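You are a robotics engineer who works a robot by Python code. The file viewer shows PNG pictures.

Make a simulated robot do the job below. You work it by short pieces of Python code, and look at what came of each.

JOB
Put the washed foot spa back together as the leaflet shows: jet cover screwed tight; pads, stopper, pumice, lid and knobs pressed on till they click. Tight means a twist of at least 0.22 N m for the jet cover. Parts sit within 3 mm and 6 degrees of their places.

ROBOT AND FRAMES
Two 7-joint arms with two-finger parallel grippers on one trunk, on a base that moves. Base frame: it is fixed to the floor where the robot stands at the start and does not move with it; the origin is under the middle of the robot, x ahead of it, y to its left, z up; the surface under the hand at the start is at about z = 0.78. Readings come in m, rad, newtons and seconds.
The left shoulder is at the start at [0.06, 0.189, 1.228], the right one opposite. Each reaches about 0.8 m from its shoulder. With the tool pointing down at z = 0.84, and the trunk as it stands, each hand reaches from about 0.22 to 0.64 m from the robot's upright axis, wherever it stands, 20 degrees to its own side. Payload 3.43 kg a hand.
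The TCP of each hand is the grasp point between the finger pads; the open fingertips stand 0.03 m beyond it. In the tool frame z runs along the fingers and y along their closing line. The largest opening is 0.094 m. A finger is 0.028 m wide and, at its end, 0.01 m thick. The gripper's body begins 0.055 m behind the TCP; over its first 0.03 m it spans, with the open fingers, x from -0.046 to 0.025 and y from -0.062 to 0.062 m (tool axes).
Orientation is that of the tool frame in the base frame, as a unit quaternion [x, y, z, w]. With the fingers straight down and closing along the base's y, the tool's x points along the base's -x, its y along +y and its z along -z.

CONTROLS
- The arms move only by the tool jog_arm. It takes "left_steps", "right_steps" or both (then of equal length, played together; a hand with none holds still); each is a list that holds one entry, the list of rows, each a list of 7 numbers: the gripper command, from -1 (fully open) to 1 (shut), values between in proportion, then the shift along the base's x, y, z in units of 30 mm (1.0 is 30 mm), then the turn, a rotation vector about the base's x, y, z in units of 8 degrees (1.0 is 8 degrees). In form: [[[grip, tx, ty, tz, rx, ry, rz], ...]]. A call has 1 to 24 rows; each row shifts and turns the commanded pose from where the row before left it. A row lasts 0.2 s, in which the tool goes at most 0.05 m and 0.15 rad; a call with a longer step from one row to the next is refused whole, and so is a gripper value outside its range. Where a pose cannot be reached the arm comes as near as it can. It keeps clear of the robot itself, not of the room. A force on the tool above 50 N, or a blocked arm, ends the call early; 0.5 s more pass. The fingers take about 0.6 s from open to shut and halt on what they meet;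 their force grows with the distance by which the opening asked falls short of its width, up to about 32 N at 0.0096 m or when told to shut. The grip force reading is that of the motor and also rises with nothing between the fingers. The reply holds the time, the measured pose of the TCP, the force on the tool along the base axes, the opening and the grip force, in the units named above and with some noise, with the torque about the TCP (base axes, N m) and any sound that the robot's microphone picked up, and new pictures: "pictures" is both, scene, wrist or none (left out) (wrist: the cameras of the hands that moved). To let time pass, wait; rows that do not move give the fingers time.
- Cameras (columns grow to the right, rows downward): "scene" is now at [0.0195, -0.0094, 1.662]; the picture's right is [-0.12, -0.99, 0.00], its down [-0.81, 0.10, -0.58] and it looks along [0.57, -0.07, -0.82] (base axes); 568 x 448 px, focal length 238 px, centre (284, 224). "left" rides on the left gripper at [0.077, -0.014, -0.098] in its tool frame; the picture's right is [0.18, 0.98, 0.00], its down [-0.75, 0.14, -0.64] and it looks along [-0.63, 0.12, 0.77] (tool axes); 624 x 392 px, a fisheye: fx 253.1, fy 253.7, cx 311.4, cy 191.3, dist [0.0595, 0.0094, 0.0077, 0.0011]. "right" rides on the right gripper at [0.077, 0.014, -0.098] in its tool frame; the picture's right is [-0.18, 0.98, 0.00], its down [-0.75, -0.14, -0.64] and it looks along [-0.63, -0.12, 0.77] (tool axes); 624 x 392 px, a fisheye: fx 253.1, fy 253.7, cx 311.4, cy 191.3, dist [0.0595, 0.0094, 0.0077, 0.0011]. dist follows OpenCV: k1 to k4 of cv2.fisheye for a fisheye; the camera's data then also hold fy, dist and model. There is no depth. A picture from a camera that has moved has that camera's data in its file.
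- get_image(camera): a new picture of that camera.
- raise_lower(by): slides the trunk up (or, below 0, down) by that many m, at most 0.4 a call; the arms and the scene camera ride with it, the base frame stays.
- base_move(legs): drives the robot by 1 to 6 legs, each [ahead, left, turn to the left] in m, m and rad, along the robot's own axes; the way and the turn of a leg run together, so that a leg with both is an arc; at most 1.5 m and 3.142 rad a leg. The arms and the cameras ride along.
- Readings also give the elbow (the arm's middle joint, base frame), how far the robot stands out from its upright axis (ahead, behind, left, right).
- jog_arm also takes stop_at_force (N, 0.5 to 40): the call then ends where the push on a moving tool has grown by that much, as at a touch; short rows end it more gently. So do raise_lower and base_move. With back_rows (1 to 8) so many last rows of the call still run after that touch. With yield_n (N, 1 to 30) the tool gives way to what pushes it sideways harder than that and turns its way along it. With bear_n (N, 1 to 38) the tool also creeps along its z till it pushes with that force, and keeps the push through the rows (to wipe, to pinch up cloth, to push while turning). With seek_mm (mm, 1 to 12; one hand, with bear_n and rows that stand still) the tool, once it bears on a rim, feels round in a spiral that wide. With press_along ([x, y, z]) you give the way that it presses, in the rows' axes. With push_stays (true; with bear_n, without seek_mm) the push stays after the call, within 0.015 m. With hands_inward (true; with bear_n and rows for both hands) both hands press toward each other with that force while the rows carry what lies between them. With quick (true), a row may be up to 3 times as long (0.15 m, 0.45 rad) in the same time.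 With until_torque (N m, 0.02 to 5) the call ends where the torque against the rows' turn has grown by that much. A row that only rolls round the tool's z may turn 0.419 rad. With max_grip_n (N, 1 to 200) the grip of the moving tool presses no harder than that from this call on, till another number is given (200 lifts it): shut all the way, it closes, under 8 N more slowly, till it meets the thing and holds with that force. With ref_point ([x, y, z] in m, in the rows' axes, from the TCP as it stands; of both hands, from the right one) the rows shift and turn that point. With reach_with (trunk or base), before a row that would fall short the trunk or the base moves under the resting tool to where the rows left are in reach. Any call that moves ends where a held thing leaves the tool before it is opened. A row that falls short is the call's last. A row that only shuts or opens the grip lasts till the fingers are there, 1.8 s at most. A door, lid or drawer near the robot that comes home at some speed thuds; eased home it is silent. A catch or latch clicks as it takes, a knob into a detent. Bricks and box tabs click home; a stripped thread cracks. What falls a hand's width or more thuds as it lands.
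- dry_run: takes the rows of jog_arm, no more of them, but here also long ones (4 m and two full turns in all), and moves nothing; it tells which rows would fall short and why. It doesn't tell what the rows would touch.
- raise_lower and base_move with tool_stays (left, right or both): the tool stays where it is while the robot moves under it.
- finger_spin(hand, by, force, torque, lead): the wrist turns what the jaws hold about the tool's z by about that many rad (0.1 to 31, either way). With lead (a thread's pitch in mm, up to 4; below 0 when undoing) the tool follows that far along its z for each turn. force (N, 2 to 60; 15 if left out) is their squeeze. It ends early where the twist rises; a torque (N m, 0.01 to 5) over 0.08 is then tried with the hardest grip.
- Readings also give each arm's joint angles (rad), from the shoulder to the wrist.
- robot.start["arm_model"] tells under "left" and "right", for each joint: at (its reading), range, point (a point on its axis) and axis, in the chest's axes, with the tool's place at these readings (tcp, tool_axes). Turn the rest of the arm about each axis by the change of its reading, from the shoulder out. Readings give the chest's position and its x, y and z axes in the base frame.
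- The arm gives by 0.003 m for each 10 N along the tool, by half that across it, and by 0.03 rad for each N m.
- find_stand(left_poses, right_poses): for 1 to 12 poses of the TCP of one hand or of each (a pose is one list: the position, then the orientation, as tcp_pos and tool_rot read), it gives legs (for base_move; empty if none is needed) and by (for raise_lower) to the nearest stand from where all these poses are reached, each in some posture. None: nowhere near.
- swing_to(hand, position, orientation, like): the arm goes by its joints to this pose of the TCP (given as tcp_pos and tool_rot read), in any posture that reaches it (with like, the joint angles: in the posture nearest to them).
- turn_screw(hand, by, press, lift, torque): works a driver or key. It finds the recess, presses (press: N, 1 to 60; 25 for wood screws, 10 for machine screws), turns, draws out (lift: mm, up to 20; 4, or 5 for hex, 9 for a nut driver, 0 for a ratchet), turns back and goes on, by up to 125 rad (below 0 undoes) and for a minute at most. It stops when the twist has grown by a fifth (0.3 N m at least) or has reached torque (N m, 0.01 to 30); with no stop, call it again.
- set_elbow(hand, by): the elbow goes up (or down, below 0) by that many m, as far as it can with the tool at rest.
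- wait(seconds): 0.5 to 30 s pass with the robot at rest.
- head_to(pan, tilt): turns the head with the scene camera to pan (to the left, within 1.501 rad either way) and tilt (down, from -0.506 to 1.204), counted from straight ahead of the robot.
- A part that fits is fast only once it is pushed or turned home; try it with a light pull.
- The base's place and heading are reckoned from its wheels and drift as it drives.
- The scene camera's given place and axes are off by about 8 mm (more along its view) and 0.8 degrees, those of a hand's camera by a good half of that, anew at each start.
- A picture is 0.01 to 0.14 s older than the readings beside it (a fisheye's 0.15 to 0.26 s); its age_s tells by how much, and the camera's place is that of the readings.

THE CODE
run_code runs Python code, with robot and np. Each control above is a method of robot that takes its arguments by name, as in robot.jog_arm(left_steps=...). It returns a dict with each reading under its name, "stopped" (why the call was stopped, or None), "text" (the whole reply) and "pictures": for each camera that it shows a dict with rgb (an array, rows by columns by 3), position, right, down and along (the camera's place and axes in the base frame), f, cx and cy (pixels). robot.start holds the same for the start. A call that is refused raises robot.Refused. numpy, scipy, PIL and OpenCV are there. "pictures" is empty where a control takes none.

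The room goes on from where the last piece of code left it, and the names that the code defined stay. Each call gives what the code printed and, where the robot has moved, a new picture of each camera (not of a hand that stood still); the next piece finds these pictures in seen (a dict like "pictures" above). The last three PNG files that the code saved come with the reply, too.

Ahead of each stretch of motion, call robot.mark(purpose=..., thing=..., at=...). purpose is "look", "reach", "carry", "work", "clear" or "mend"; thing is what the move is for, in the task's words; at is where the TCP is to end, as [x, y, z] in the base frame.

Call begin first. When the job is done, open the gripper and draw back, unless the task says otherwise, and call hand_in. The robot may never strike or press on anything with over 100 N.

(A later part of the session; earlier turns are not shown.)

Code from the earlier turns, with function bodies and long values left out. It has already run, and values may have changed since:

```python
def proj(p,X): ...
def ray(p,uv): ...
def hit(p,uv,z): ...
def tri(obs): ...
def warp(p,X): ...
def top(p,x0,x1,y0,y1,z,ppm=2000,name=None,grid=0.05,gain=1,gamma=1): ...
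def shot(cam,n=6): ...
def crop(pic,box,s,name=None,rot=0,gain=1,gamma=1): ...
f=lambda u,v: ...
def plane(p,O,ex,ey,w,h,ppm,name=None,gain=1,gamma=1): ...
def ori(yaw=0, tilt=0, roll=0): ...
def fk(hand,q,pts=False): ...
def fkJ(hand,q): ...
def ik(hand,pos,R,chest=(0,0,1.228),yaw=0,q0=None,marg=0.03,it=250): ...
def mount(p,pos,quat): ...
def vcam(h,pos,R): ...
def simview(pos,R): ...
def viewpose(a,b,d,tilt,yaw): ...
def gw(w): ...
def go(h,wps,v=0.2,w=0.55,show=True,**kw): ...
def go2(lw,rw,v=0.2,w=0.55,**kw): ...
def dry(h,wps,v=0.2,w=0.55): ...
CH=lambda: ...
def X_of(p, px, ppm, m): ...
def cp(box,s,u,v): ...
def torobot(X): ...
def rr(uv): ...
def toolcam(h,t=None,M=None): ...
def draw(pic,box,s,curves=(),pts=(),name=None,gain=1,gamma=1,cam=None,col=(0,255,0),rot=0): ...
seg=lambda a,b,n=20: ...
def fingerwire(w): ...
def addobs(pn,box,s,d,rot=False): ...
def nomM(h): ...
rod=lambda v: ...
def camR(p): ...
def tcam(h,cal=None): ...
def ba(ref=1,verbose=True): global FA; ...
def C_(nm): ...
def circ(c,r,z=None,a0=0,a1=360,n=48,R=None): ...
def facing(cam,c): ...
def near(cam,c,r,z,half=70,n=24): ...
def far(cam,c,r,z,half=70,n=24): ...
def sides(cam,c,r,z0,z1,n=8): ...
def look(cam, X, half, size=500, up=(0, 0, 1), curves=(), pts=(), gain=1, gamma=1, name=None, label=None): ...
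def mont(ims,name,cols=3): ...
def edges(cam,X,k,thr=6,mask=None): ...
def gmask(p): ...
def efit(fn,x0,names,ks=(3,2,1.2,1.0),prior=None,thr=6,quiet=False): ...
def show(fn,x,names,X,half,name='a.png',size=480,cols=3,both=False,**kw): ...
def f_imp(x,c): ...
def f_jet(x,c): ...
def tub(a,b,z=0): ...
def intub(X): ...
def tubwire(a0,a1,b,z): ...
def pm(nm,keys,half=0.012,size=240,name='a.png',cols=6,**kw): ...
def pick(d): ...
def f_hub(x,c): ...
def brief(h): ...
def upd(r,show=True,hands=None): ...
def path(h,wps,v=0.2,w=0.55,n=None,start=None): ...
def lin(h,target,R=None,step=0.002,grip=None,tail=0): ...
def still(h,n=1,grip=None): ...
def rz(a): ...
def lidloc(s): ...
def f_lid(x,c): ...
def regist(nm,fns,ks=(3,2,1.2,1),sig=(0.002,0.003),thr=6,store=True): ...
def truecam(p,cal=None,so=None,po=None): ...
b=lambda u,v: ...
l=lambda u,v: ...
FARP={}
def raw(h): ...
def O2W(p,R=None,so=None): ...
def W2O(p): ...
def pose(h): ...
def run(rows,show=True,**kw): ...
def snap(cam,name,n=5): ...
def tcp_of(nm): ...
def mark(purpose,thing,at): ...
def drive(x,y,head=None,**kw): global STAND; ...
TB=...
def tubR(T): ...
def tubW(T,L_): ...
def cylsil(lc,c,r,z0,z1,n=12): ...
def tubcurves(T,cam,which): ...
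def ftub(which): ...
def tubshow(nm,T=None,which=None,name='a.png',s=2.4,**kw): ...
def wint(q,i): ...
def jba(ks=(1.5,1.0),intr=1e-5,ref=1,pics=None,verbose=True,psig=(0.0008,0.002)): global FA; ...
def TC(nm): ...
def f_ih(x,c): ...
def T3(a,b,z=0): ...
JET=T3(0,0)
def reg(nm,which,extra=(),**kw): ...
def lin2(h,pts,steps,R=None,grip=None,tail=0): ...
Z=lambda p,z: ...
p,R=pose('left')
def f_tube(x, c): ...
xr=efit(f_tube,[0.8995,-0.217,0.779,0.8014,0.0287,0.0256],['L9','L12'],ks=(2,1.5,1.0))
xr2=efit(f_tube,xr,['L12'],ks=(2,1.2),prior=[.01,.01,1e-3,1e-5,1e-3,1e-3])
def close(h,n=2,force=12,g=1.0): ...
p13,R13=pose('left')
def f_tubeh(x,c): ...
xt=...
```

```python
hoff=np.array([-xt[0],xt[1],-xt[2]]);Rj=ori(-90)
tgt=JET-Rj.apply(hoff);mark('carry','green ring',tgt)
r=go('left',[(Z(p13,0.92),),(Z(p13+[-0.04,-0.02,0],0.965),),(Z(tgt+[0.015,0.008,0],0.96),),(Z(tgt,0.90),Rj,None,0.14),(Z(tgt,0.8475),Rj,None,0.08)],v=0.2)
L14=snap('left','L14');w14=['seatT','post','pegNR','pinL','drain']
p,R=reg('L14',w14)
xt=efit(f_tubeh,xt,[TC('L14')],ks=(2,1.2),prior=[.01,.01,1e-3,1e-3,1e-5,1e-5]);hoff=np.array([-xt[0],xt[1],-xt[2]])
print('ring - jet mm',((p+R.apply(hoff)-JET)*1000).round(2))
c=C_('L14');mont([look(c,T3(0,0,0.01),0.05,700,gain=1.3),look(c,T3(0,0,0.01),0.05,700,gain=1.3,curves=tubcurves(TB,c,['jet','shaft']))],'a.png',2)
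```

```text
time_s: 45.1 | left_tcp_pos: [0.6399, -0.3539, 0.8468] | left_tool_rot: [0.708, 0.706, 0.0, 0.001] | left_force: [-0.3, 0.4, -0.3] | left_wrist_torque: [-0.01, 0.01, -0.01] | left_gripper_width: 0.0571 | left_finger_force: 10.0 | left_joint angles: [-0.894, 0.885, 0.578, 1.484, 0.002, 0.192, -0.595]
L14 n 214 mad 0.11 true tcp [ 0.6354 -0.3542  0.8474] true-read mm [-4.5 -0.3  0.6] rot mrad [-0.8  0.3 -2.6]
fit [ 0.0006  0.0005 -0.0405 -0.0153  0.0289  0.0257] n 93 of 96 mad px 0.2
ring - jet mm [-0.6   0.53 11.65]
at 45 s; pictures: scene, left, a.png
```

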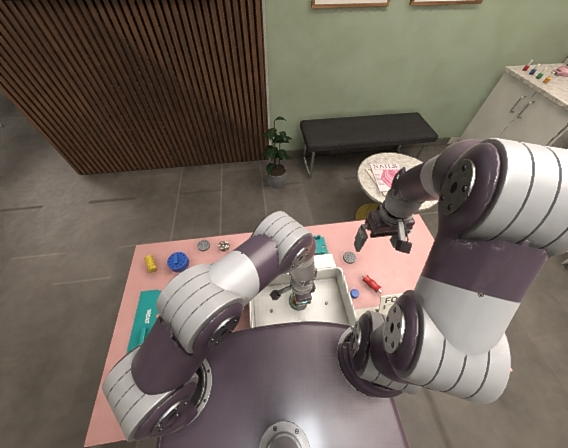

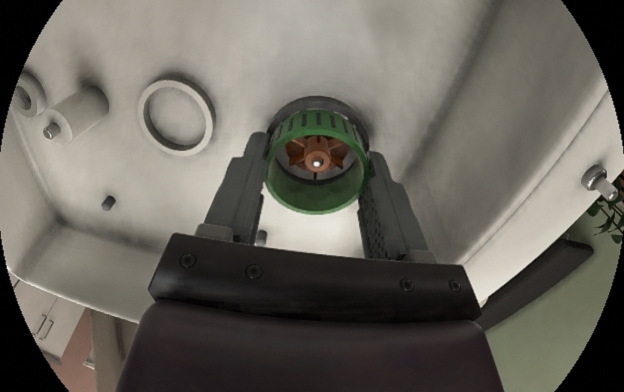

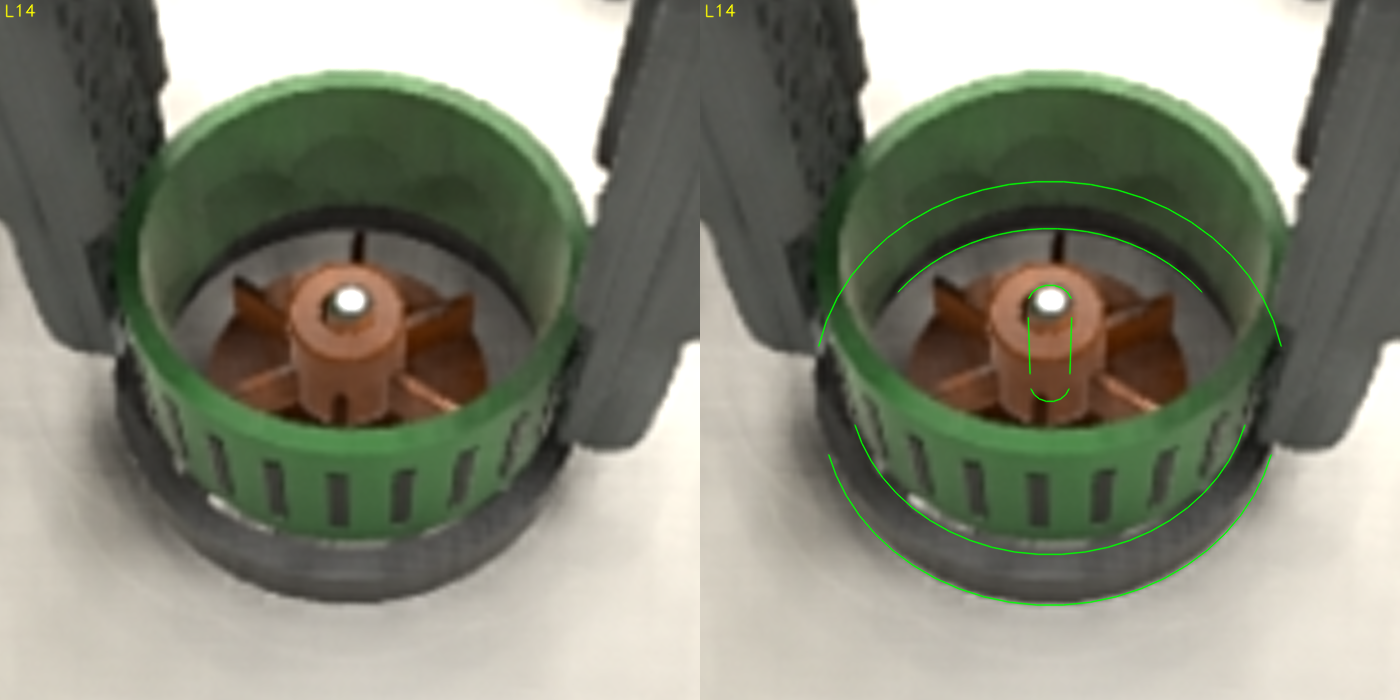

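```python
tgt=JET-R.apply(hoff)
r=run({'left':lin2('left',[Z(tgt,0.8455),Z(tgt,tgt[2]-0.0012)],[0.001,0.0015],tail=2)},stop_at_force=4)
L15=snap('left','L15');p,R=reg('L15',w14[:4])
xt=efit(f_tubeh,xt,[TC('L15')],ks=(2,1.2),prior=[.01,.01,1e-3,1e-3,1e-5,1e-5]);hoff=np.array([-xt[0],xt[1],-xt[2]])
print('ring - jet mm',((p+R.apply(hoff)-JET)*1000).round(2))
c=C_('L15');mont([look(c,T3(0,0,0.01),0.05,700,gain=1.3)],'a.png',2)
```

```text
time_s: 47.8 | left_tcp_pos: [0.6398, -0.3541, 0.8379] | left_tool_rot: [0.708, 0.706, -0.001, 0.001] | left_force: [-0.4, -0.3, 0.4] | left_wrist_torque: [-0.05, 0.0, -0.01] | left_gripper_width: 0.0571 | left_finger_force: 9.9 | left_joint angles: [-0.892, 0.915, 0.578, 1.461, 0.009, 0.187, -0.606] | stopped in row 11 (left hand): the force on the tool changed by as much as was asked; the commanded pose now lies on the row's line, as far along as the tool got
STOPPED stopped in row 11 (left hand): the force on the tool changed by as much as was asked; the commanded pose now lies on the row's line, as far along as the tool got
L15 n 183 mad 0.2 true tcp [ 0.6362 -0.3543  0.8382] true-read mm [-3.6 -0.2  0.3] rot mrad [ 0.3  0.2 -2.3]
fit [ 0.0007  0.0004 -0.0412 -0.0153  0.0289  0.0257] n 77 of 96 mad px 0.18
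ring - jet mm [0.11 0.39 1.65]
at 48 s; pictures: scene, left, a.png
```

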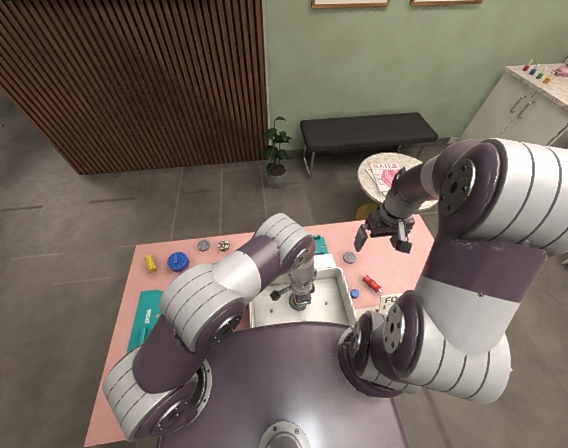

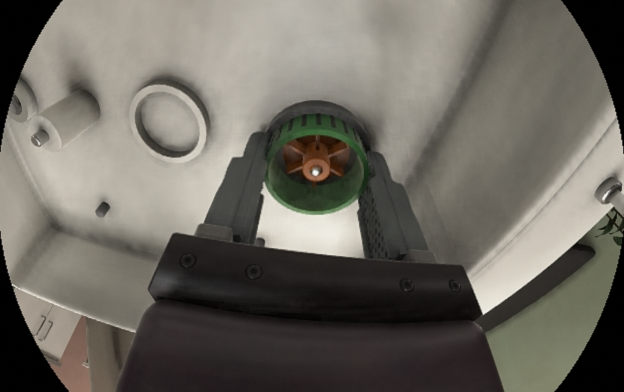

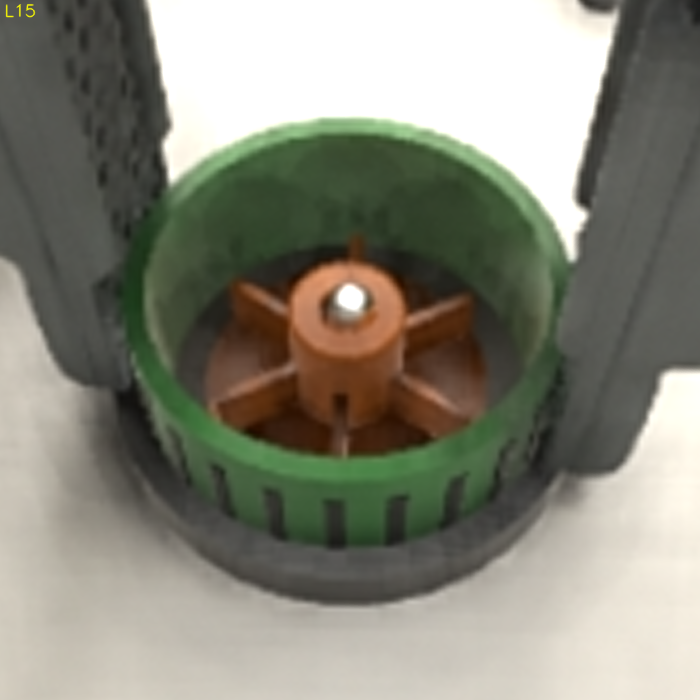

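```python
S15=snap('scene','S15')
show(None,None,['L2','L3','L1','S9','R9','S2'],FARP['cover'],0.06,'a.png',gain=1.4)
```

```text
at 48 s; pictures: a.png
```

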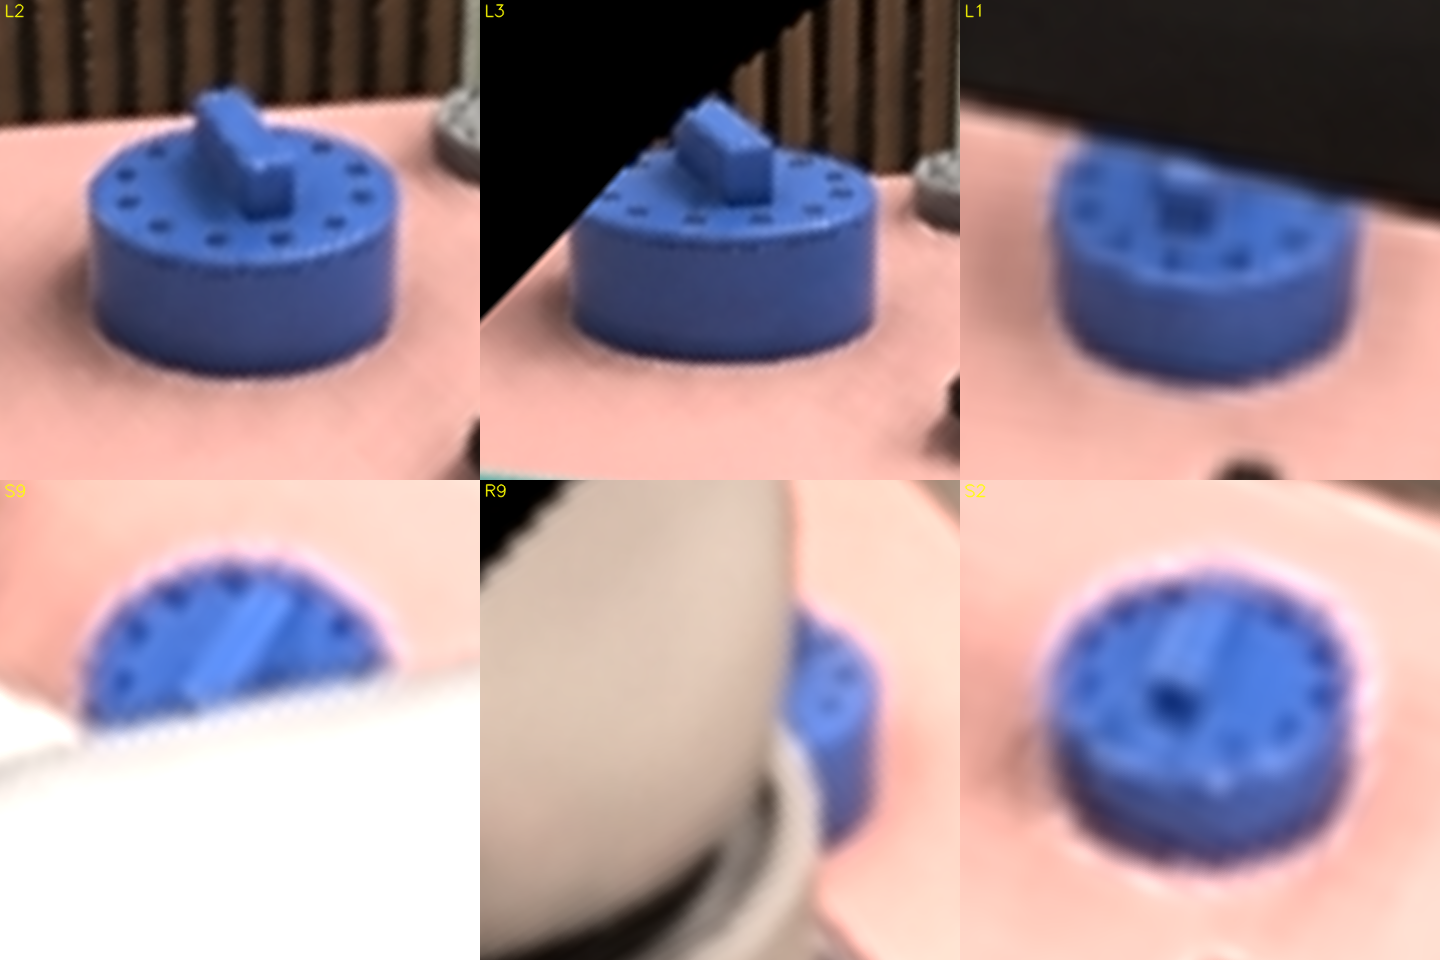

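```python
p,R=pose('left');CV=np.array([0.8925,0.077,0.777])
run({'left':still('left',2,gw(0.074))},show=False)
mark('reach','jet cover',Z(CV,0.841))
wp=[(Z(p,0.87),None,None,0.12),(Z(p+[0.01,0.02,0],0.945),ori(-85),gw(0.04)),(Z(CV-[0.02,0.04,0],0.945),ori(-5)),(Z(CV,0.885),ori(0),None,0.12)]
r=go('left',wp,v=0.22,w=0.65)
L16=snap('left','L16');S16=snap('scene','S16');R16=snap('right','R16')
def rect(c,a,hl,hw,z,n=10,m=0.15):
    P_=np.array([[hl,-hw],[hl,hw],[-hl,hw],[-hl,-hw]])@rz(a)[:2,:2].T+np.asarray(c[:2])
    return [seg([*(P_[i]*(1-m)+P_[(i+1)%4]*m),z],[*(P_[i]*m+P_[(i+1)%4]*(1-m)),z],n) for i in range(4)]
def f_cov(x,c): # x,y,z0,z1,r,ang,ztop,hl,hw
    return [near(c,x,x[4],x[2],60),far(c,x,x[4],x[3],85)]+rect(x,x[5],x[7],x[8],x[6])
xc=np.r_[CV,0.809,0.038,0.0,0.824,0.023,0.006]
show(f_cov,xc,['L16'],Z(CV,0.8),0.055,'a.png',both=True,size=700,gain=1.4)
mont([look(C_(nm),T3(0,0,0.01),0.06,500) for nm in['S16','R16']],'b.png')
```

```text
time_s: 53.1 | left_tcp_pos: [0.8951, 0.0771, 0.8849] | left_tool_rot: [-0.003, 1.0, 0.002, 0.0] | left_force: [-0.9, -0.3, 0.0] | left_wrist_torque: [-0.01, 0.01, -0.01] | left_gripper_width: 0.0398 | left_finger_force: 0.1 | left_joint angles: [0.339, 1.051, 0.356, 1.152, -0.005, 0.583, -0.244]
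at 53 s; pictures: scene, left, a.png, b.png
```

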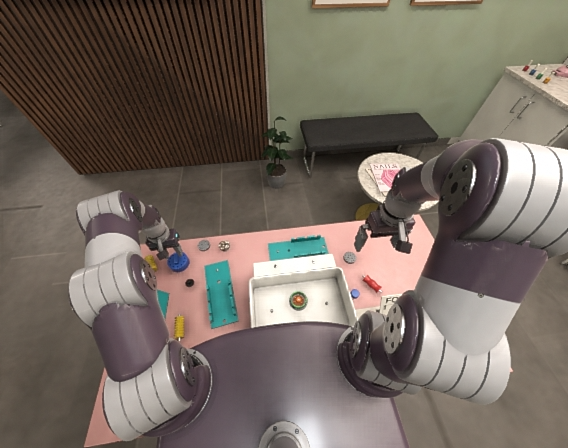

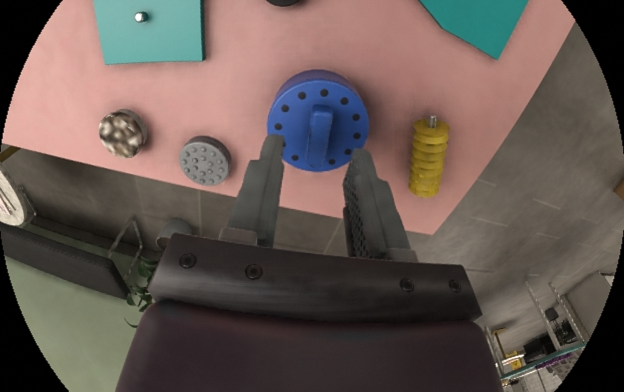

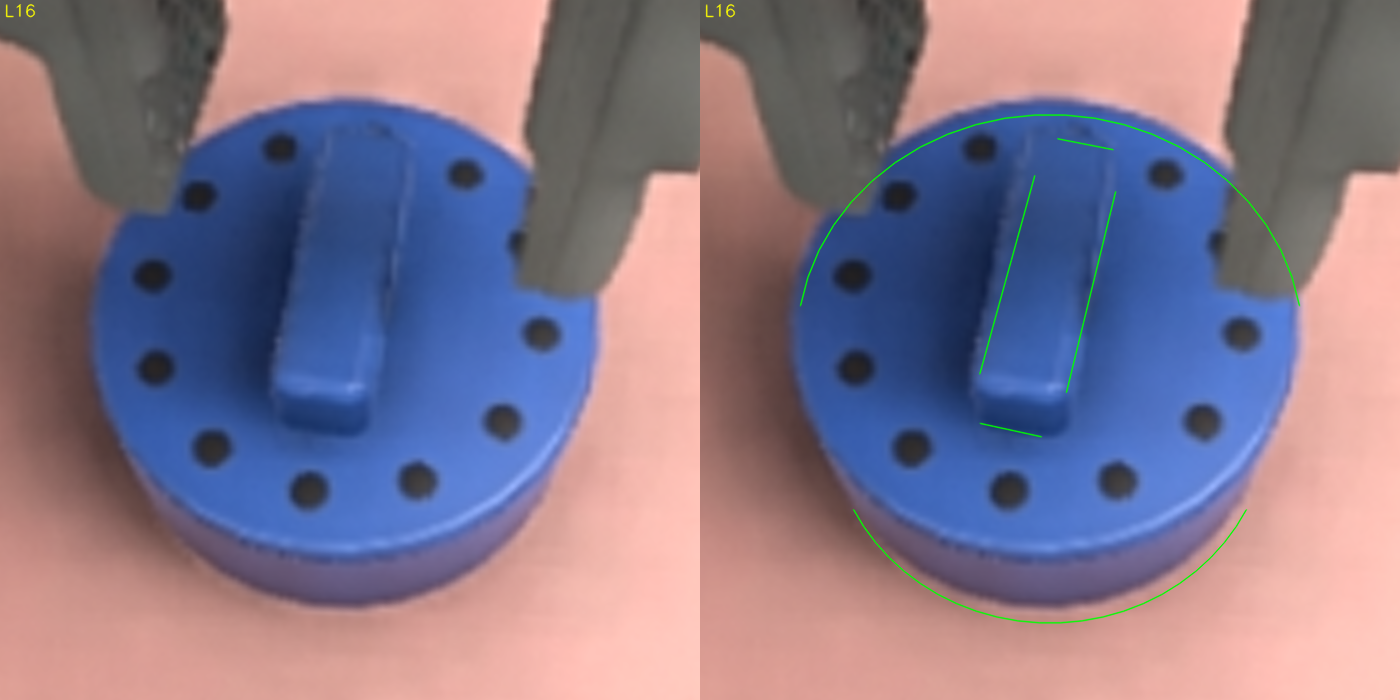

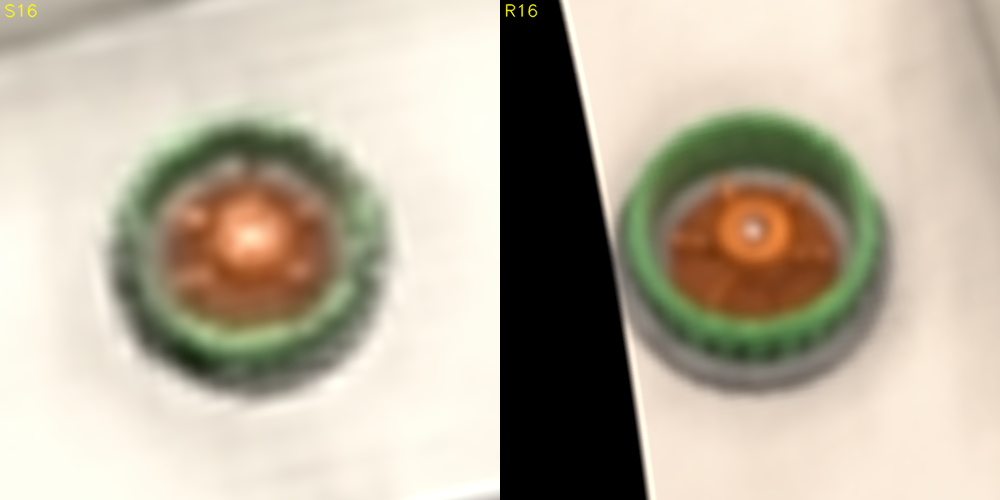

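```python
c=C_('L16');look(c,Z(CV,0.8),0.055,700)
dots=np.array([hit(look.vc,uv,0.809) for uv in[(280,148),(199,196),(152,276),(156,368),(211,448),(308,491),(417,481),(503,422),(541,334),(465,174)]])
A=np.c_[2*dots[:,:2],np.ones(len(dots))];s=np.linalg.lstsq(A,(dots[:,:2]**2).sum(1),rcond=None)[0];rd=np.sqrt(s[2]+s[0]**2+s[1]**2)
an=np.degrees(np.arctan2(dots[:,1]-s[1],dots[:,0]-s[0]));print(s[:2],rd,(an%30).round(1))
print([hit(look.vc,uv,0.823) for uv in[(275,385),(372,398),(325,128),(412,140)]])
def f_cov(x,c,dots=range(12)): # x,y,z0,z1,r,ang,rd
    out=[near(c,x,x[4],x[2],60),far(c,x,x[4]-0.0005,x[3],85)]
    if c['name'] not in('L2','L3'): out+=[circ([x[0]+x[6]*np.cos(x[5]+k*np.pi/6),x[1]+x[6]*np.sin(x[5]+k*np.pi/6)],0.0027,x[3],n=10) for k in dots]
    return out
xc=efit(f_cov,[s[0],s[1],0.777,0.809,0.038,np.radians(np.median(an%30)),rd],['L16','L2'],ks=(2,1.5,1.2),prior=[.01,.01,.005,.005,.003,.2,.003])
show(f_cov,xc,['L16','L2'],Z(CV,0.8),0.055,'a.png',size=700,gain=1.4);print(pose('left')[0])
```

```text
[0.8957 0.0785] 0.029945520389837037 [3.5 3.4 3.7 3.6 3.2 3.1 3.4 3.5 3.6 3.5]
[array([0.875 , 0.0833, 0.823 ]), array([0.8762, 0.0701, 0.823 ]), array([0.9168, 0.0864, 0.823 ]), array([0.9177, 0.0733, 0.823 ])]
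fit [0.8943 0.0782 0.776  0.8119 0.0375 0.0613 0.0294] n 174 of 216 mad px 0.11
[0.8932 0.0754 0.8857]
at 53 s; pictures: a.png
```

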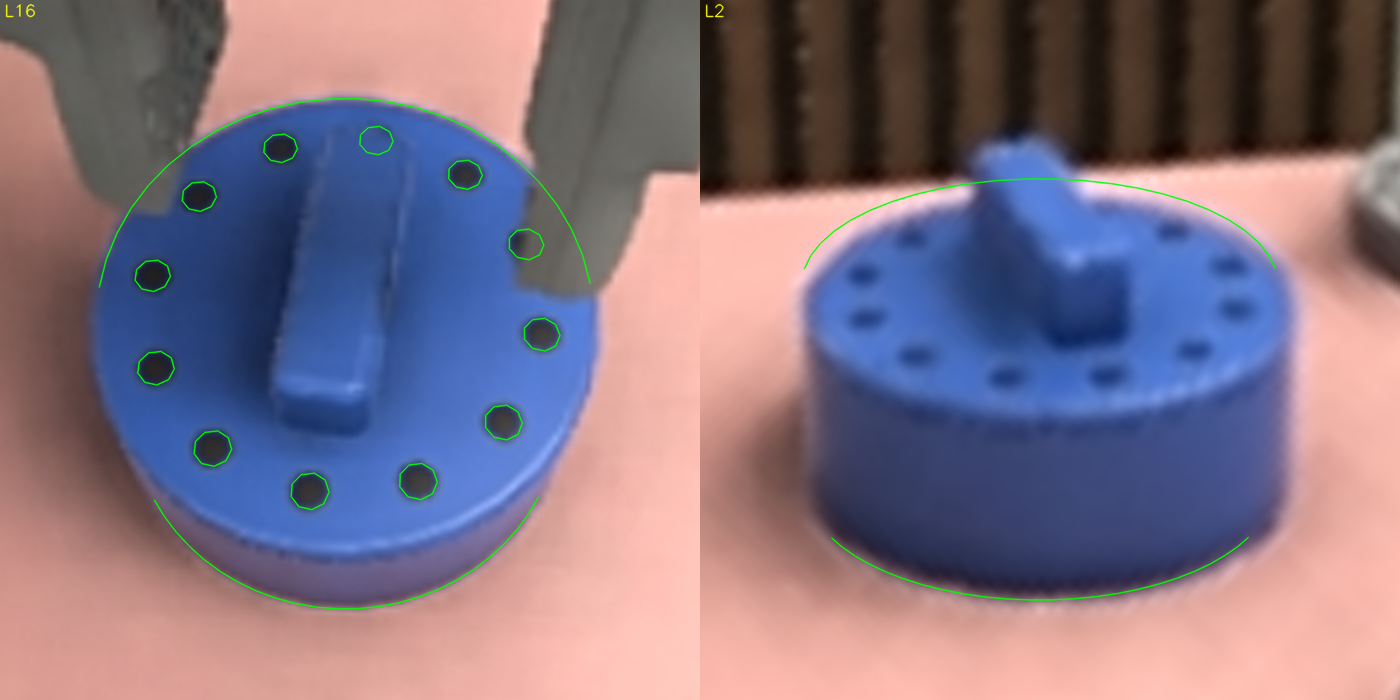

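```python
def f_cov(x,c): # x,y,z0,z1,r,ang,rd
    out=[near(c,x,x[4],x[2],60),far(c,x,x[4]-0.0005,x[3],85)]
    ks_=range(1,12) if c['name']!='L2' else [2,3,4,5,6,7,8,9,10]
    return out+[circ([x[0]+x[6]*np.cos(x[5]+k*np.pi/6),x[1]+x[6]*np.sin(x[5]+k*np.pi/6)],0.0027,x[3],n=10) for k in ks_]
xc=efit(f_cov,[0.896,0.0785,0.778,0.8082,0.0385,0.061,0.030],['L16','L2'],ks=(1.5,1.2,1),prior=[.01,.01,.005,.005,.003,.2,.003])
show(f_cov,xc,['L16','L2'],Z(CV,0.8),0.055,'a.png',size=700,gain=1.4)
c=C_('L2');look(c,Z(CV,0.8),0.055,700)
v=look.vc
for uv in[(385,258),(385,340)]:
    d=ray(v,uv);t=(xc[0]-0.0215-c['position'][0])/d[0];print(c['position']+t*d)
```

```text
fit [0.8957 0.0785 0.7757 0.8088 0.0387 0.0612 0.0299] n 241 of 296 mad px 0.2
[0.8742 0.0763 0.8244]
[0.8742 0.0763 0.8106]
at 53 s; pictures: a.png
```

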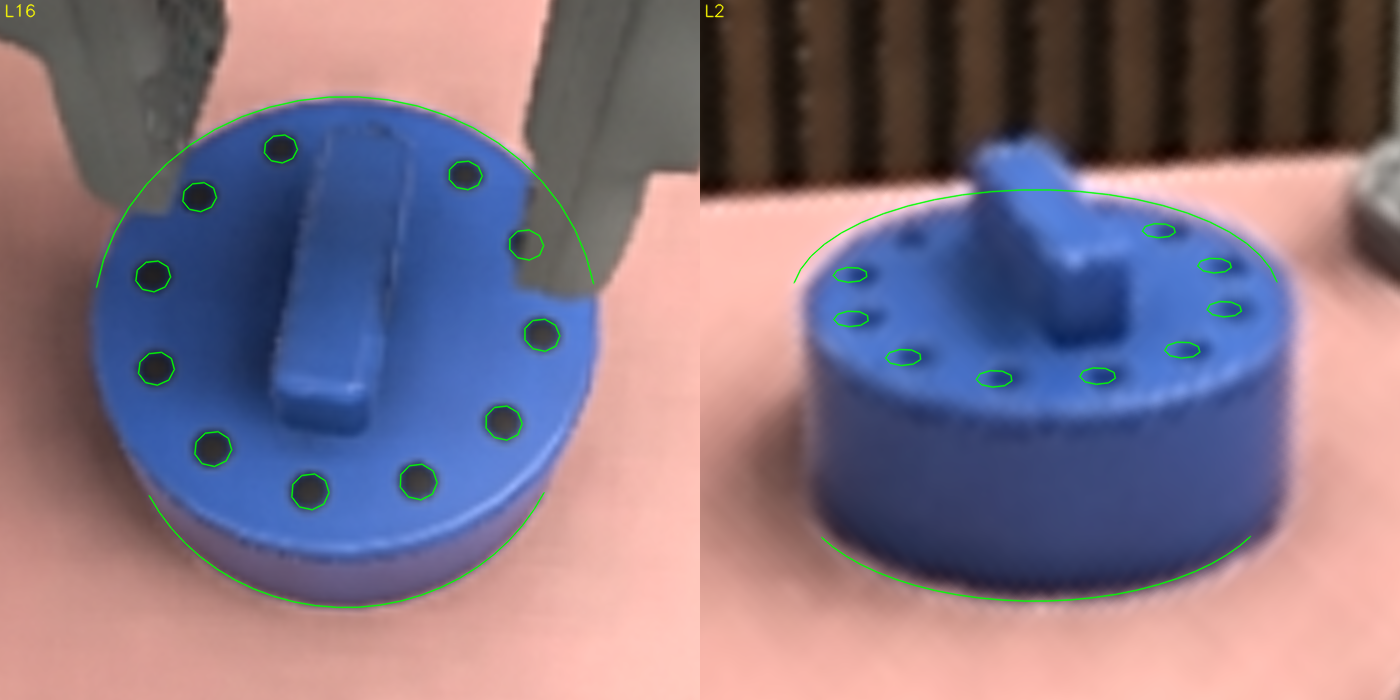

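```python
r=go('left',[(Z(xc,0.855),ori(3.5),gw(0.03)),(Z(xc,0.8425),None,None,0.04)],v=0.08)
r=close('left',1,200)
L17=snap('left','L17');p17,R17=pose('left')
def f_covh(x,c): # in hand: x,y,z0,z1,r,ang,rd
    return [near(c,x,x[4],x[2],50)]+[circ([x[0]+x[6]*np.cos(x[5]+k*np.pi/6),x[1]+x[6]*np.sin(x[5]+k*np.pi/6)],0.0027,x[3],n=10) for k in range(1,12)]
xt=efit(f_covh,[0,0,xc[2]-p17[2],xc[3]-p17[2],xc[4],0,0.030],[TC('L17')],ks=(3,2,1.2),prior=[.01,.01,3e-3,3e-3,1e-5,0.2,1e-5])
show(f_covh,xt,[TC('L17')],[0,0,-0.04],0.055,'a.png',gain=1.3,size=600,both=True);print(p17)
```

```text
time_s: 54.8 | left_tcp_pos: [0.8979, 0.0802, 0.843] | left_tool_rot: [-0.033, 0.999, 0.001, 0.0] | left_force: [-0.8, 0.7, 4.1] | left_wrist_torque: [-0.03, 0.05, -0.01] | left_gripper_width: 0.0298 | left_finger_force: 0.0 | left_joint angles: [0.346, 1.189, 0.34, 1.047, 0.0, 0.562, -0.194]
time_s: 55.5 | left_tcp_pos: [0.8983, 0.0803, 0.8432] | left_tool_rot: [-0.033, 0.999, 0.001, 0.001] | left_force: [0.4, -0.2, 2.8] | left_mean force: [-0.14, -0.19, 3.06] | left_wrist_torque: [-0.04, 0.0, 0.04] | left_gripper_width: 0.0128 | left_finger_force: 32.3 | left_joint angles: [0.346, 1.19, 0.34, 1.047, 0.002, 0.564, -0.195]
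fit [ 0.0004  0.0003 -0.0676 -0.0334  0.0387  0.0018  0.03  ] n 76 of 134 mad px 0.11
[0.8961 0.0785 0.8427]
at 56 s; pictures: scene, left, a.png
```

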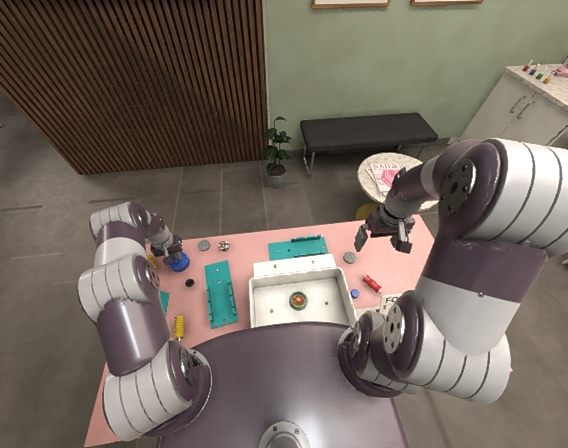

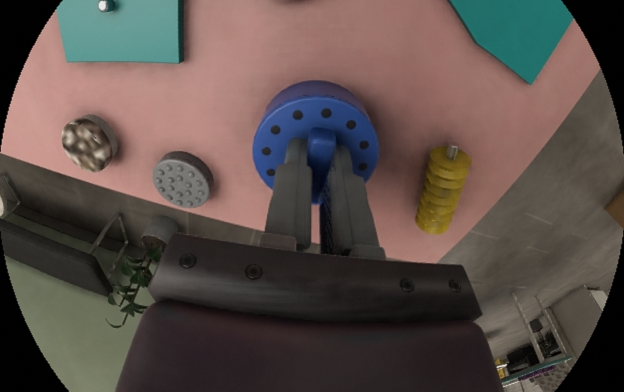

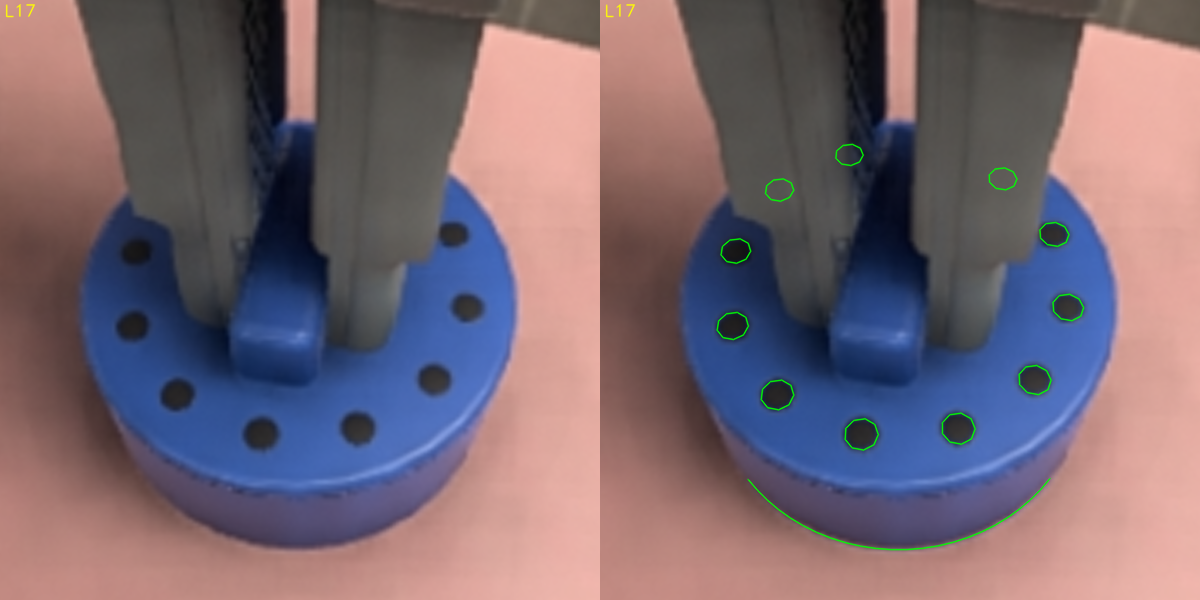

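```python
hoff=np.array([-xt[0],xt[1],-xt[2]]);Rj=ori(105)
tgt=JET-Rj.apply(hoff);mark('carry','jet cover',Z(tgt,0.868))
wp=[(Z(p17,0.89),None,None,0.12),((0.86,0.03,0.975),ori(20)),((0.70,-0.18,0.98),ori(80)),(Z(tgt+[0.003,0.012,0],0.945),Rj),(Z(tgt,0.90),Rj,None,0.1),(Z(tgt,0.877),Rj,None,0.06)]
dry('left',wp)
r=go('left',wp,v=0.2,w=0.65)
L18=snap('left','L18');w18=['seatT','post','pegNL','pinL','drain','pegFL']
tubshow('L18',which=w18+['jet'],name='a.png')
```

```text
every row is in reach
time_s: 61.2 | left_tcp_pos: [0.641, -0.3543, 0.8763] | left_tool_rot: [0.793, -0.609, 0.0, -0.002] | left_force: [0.4, 0.5, 0.0] | left_wrist_torque: [0.03, 0.0, -0.03] | left_gripper_width: 0.0127 | left_finger_force: 31.9 | left_joint angles: [-0.892, 0.778, 0.609, 1.51, -0.007, 0.243, 2.815]
at 61 s; pictures: scene, left, a.png
```

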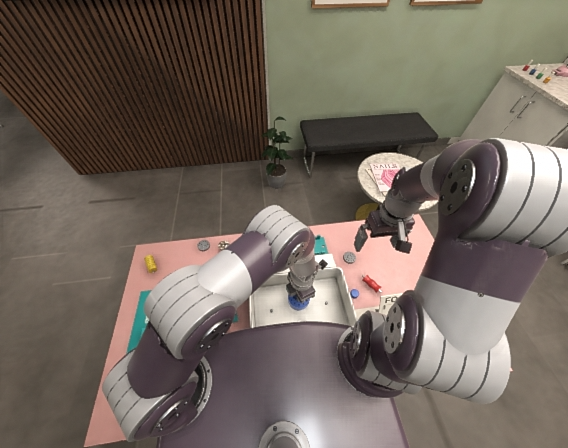

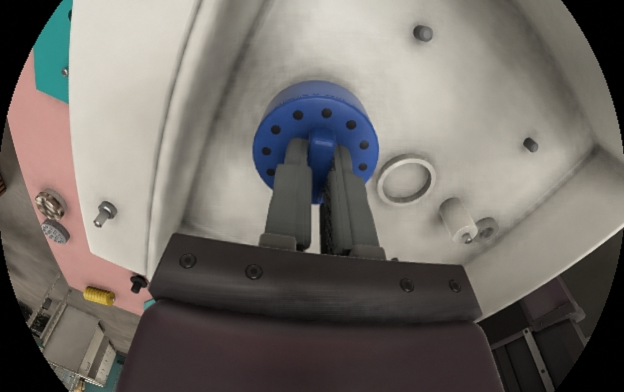

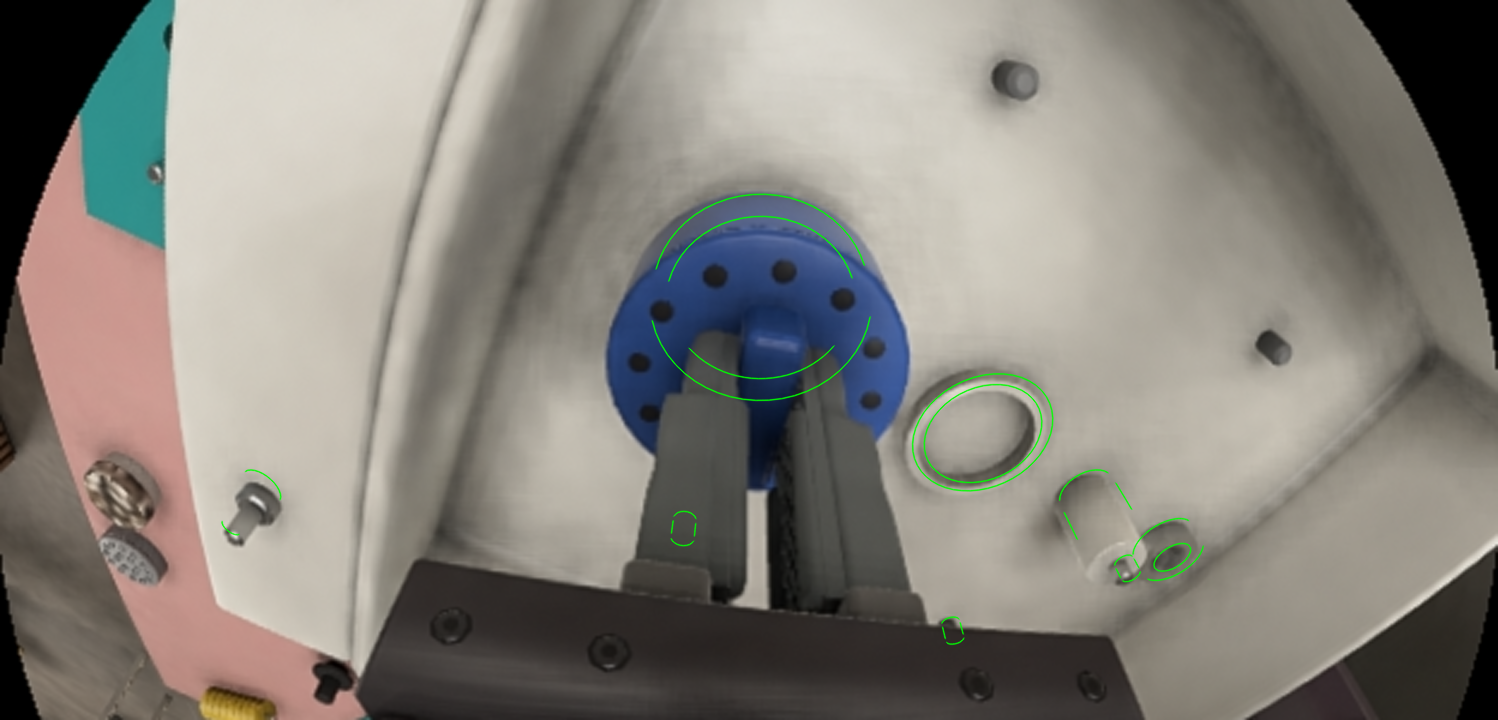

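```python
w18=['seatT','post','pegNR','pinL','pegFR']
tubshow('L18',which=w18,name='b.png')
p,R=reg('L18',w18,ks=(7,5,3,2,1.2,1),sig=(0.003,0.01))
xt=efit(f_covh,xt,[TC('L18')],ks=(2,1.2),prior=[.01,.01,3e-3,3e-3,1e-5,0.2,1e-5])
print('cover - jet mm',((p+R.apply(hoff)-JET)*1000).round(2))
tubshow('L18',which=w18,name='a.png')
```

```text
L18 n 207 mad 0.1 true tcp [ 0.6375 -0.359   0.8762] true-read mm [-3.5 -4.7 -0.1] rot mrad [ 2.8  4.4 -6.2]
fit [ 0.0004  0.0003 -0.0674 -0.0333  0.0387 -0.0034  0.03  ] n 76 of 134 mad px 0.17
cover - jet mm [ 0.38 -2.81 13.26]
at 61 s; pictures: b.png, a.png
```

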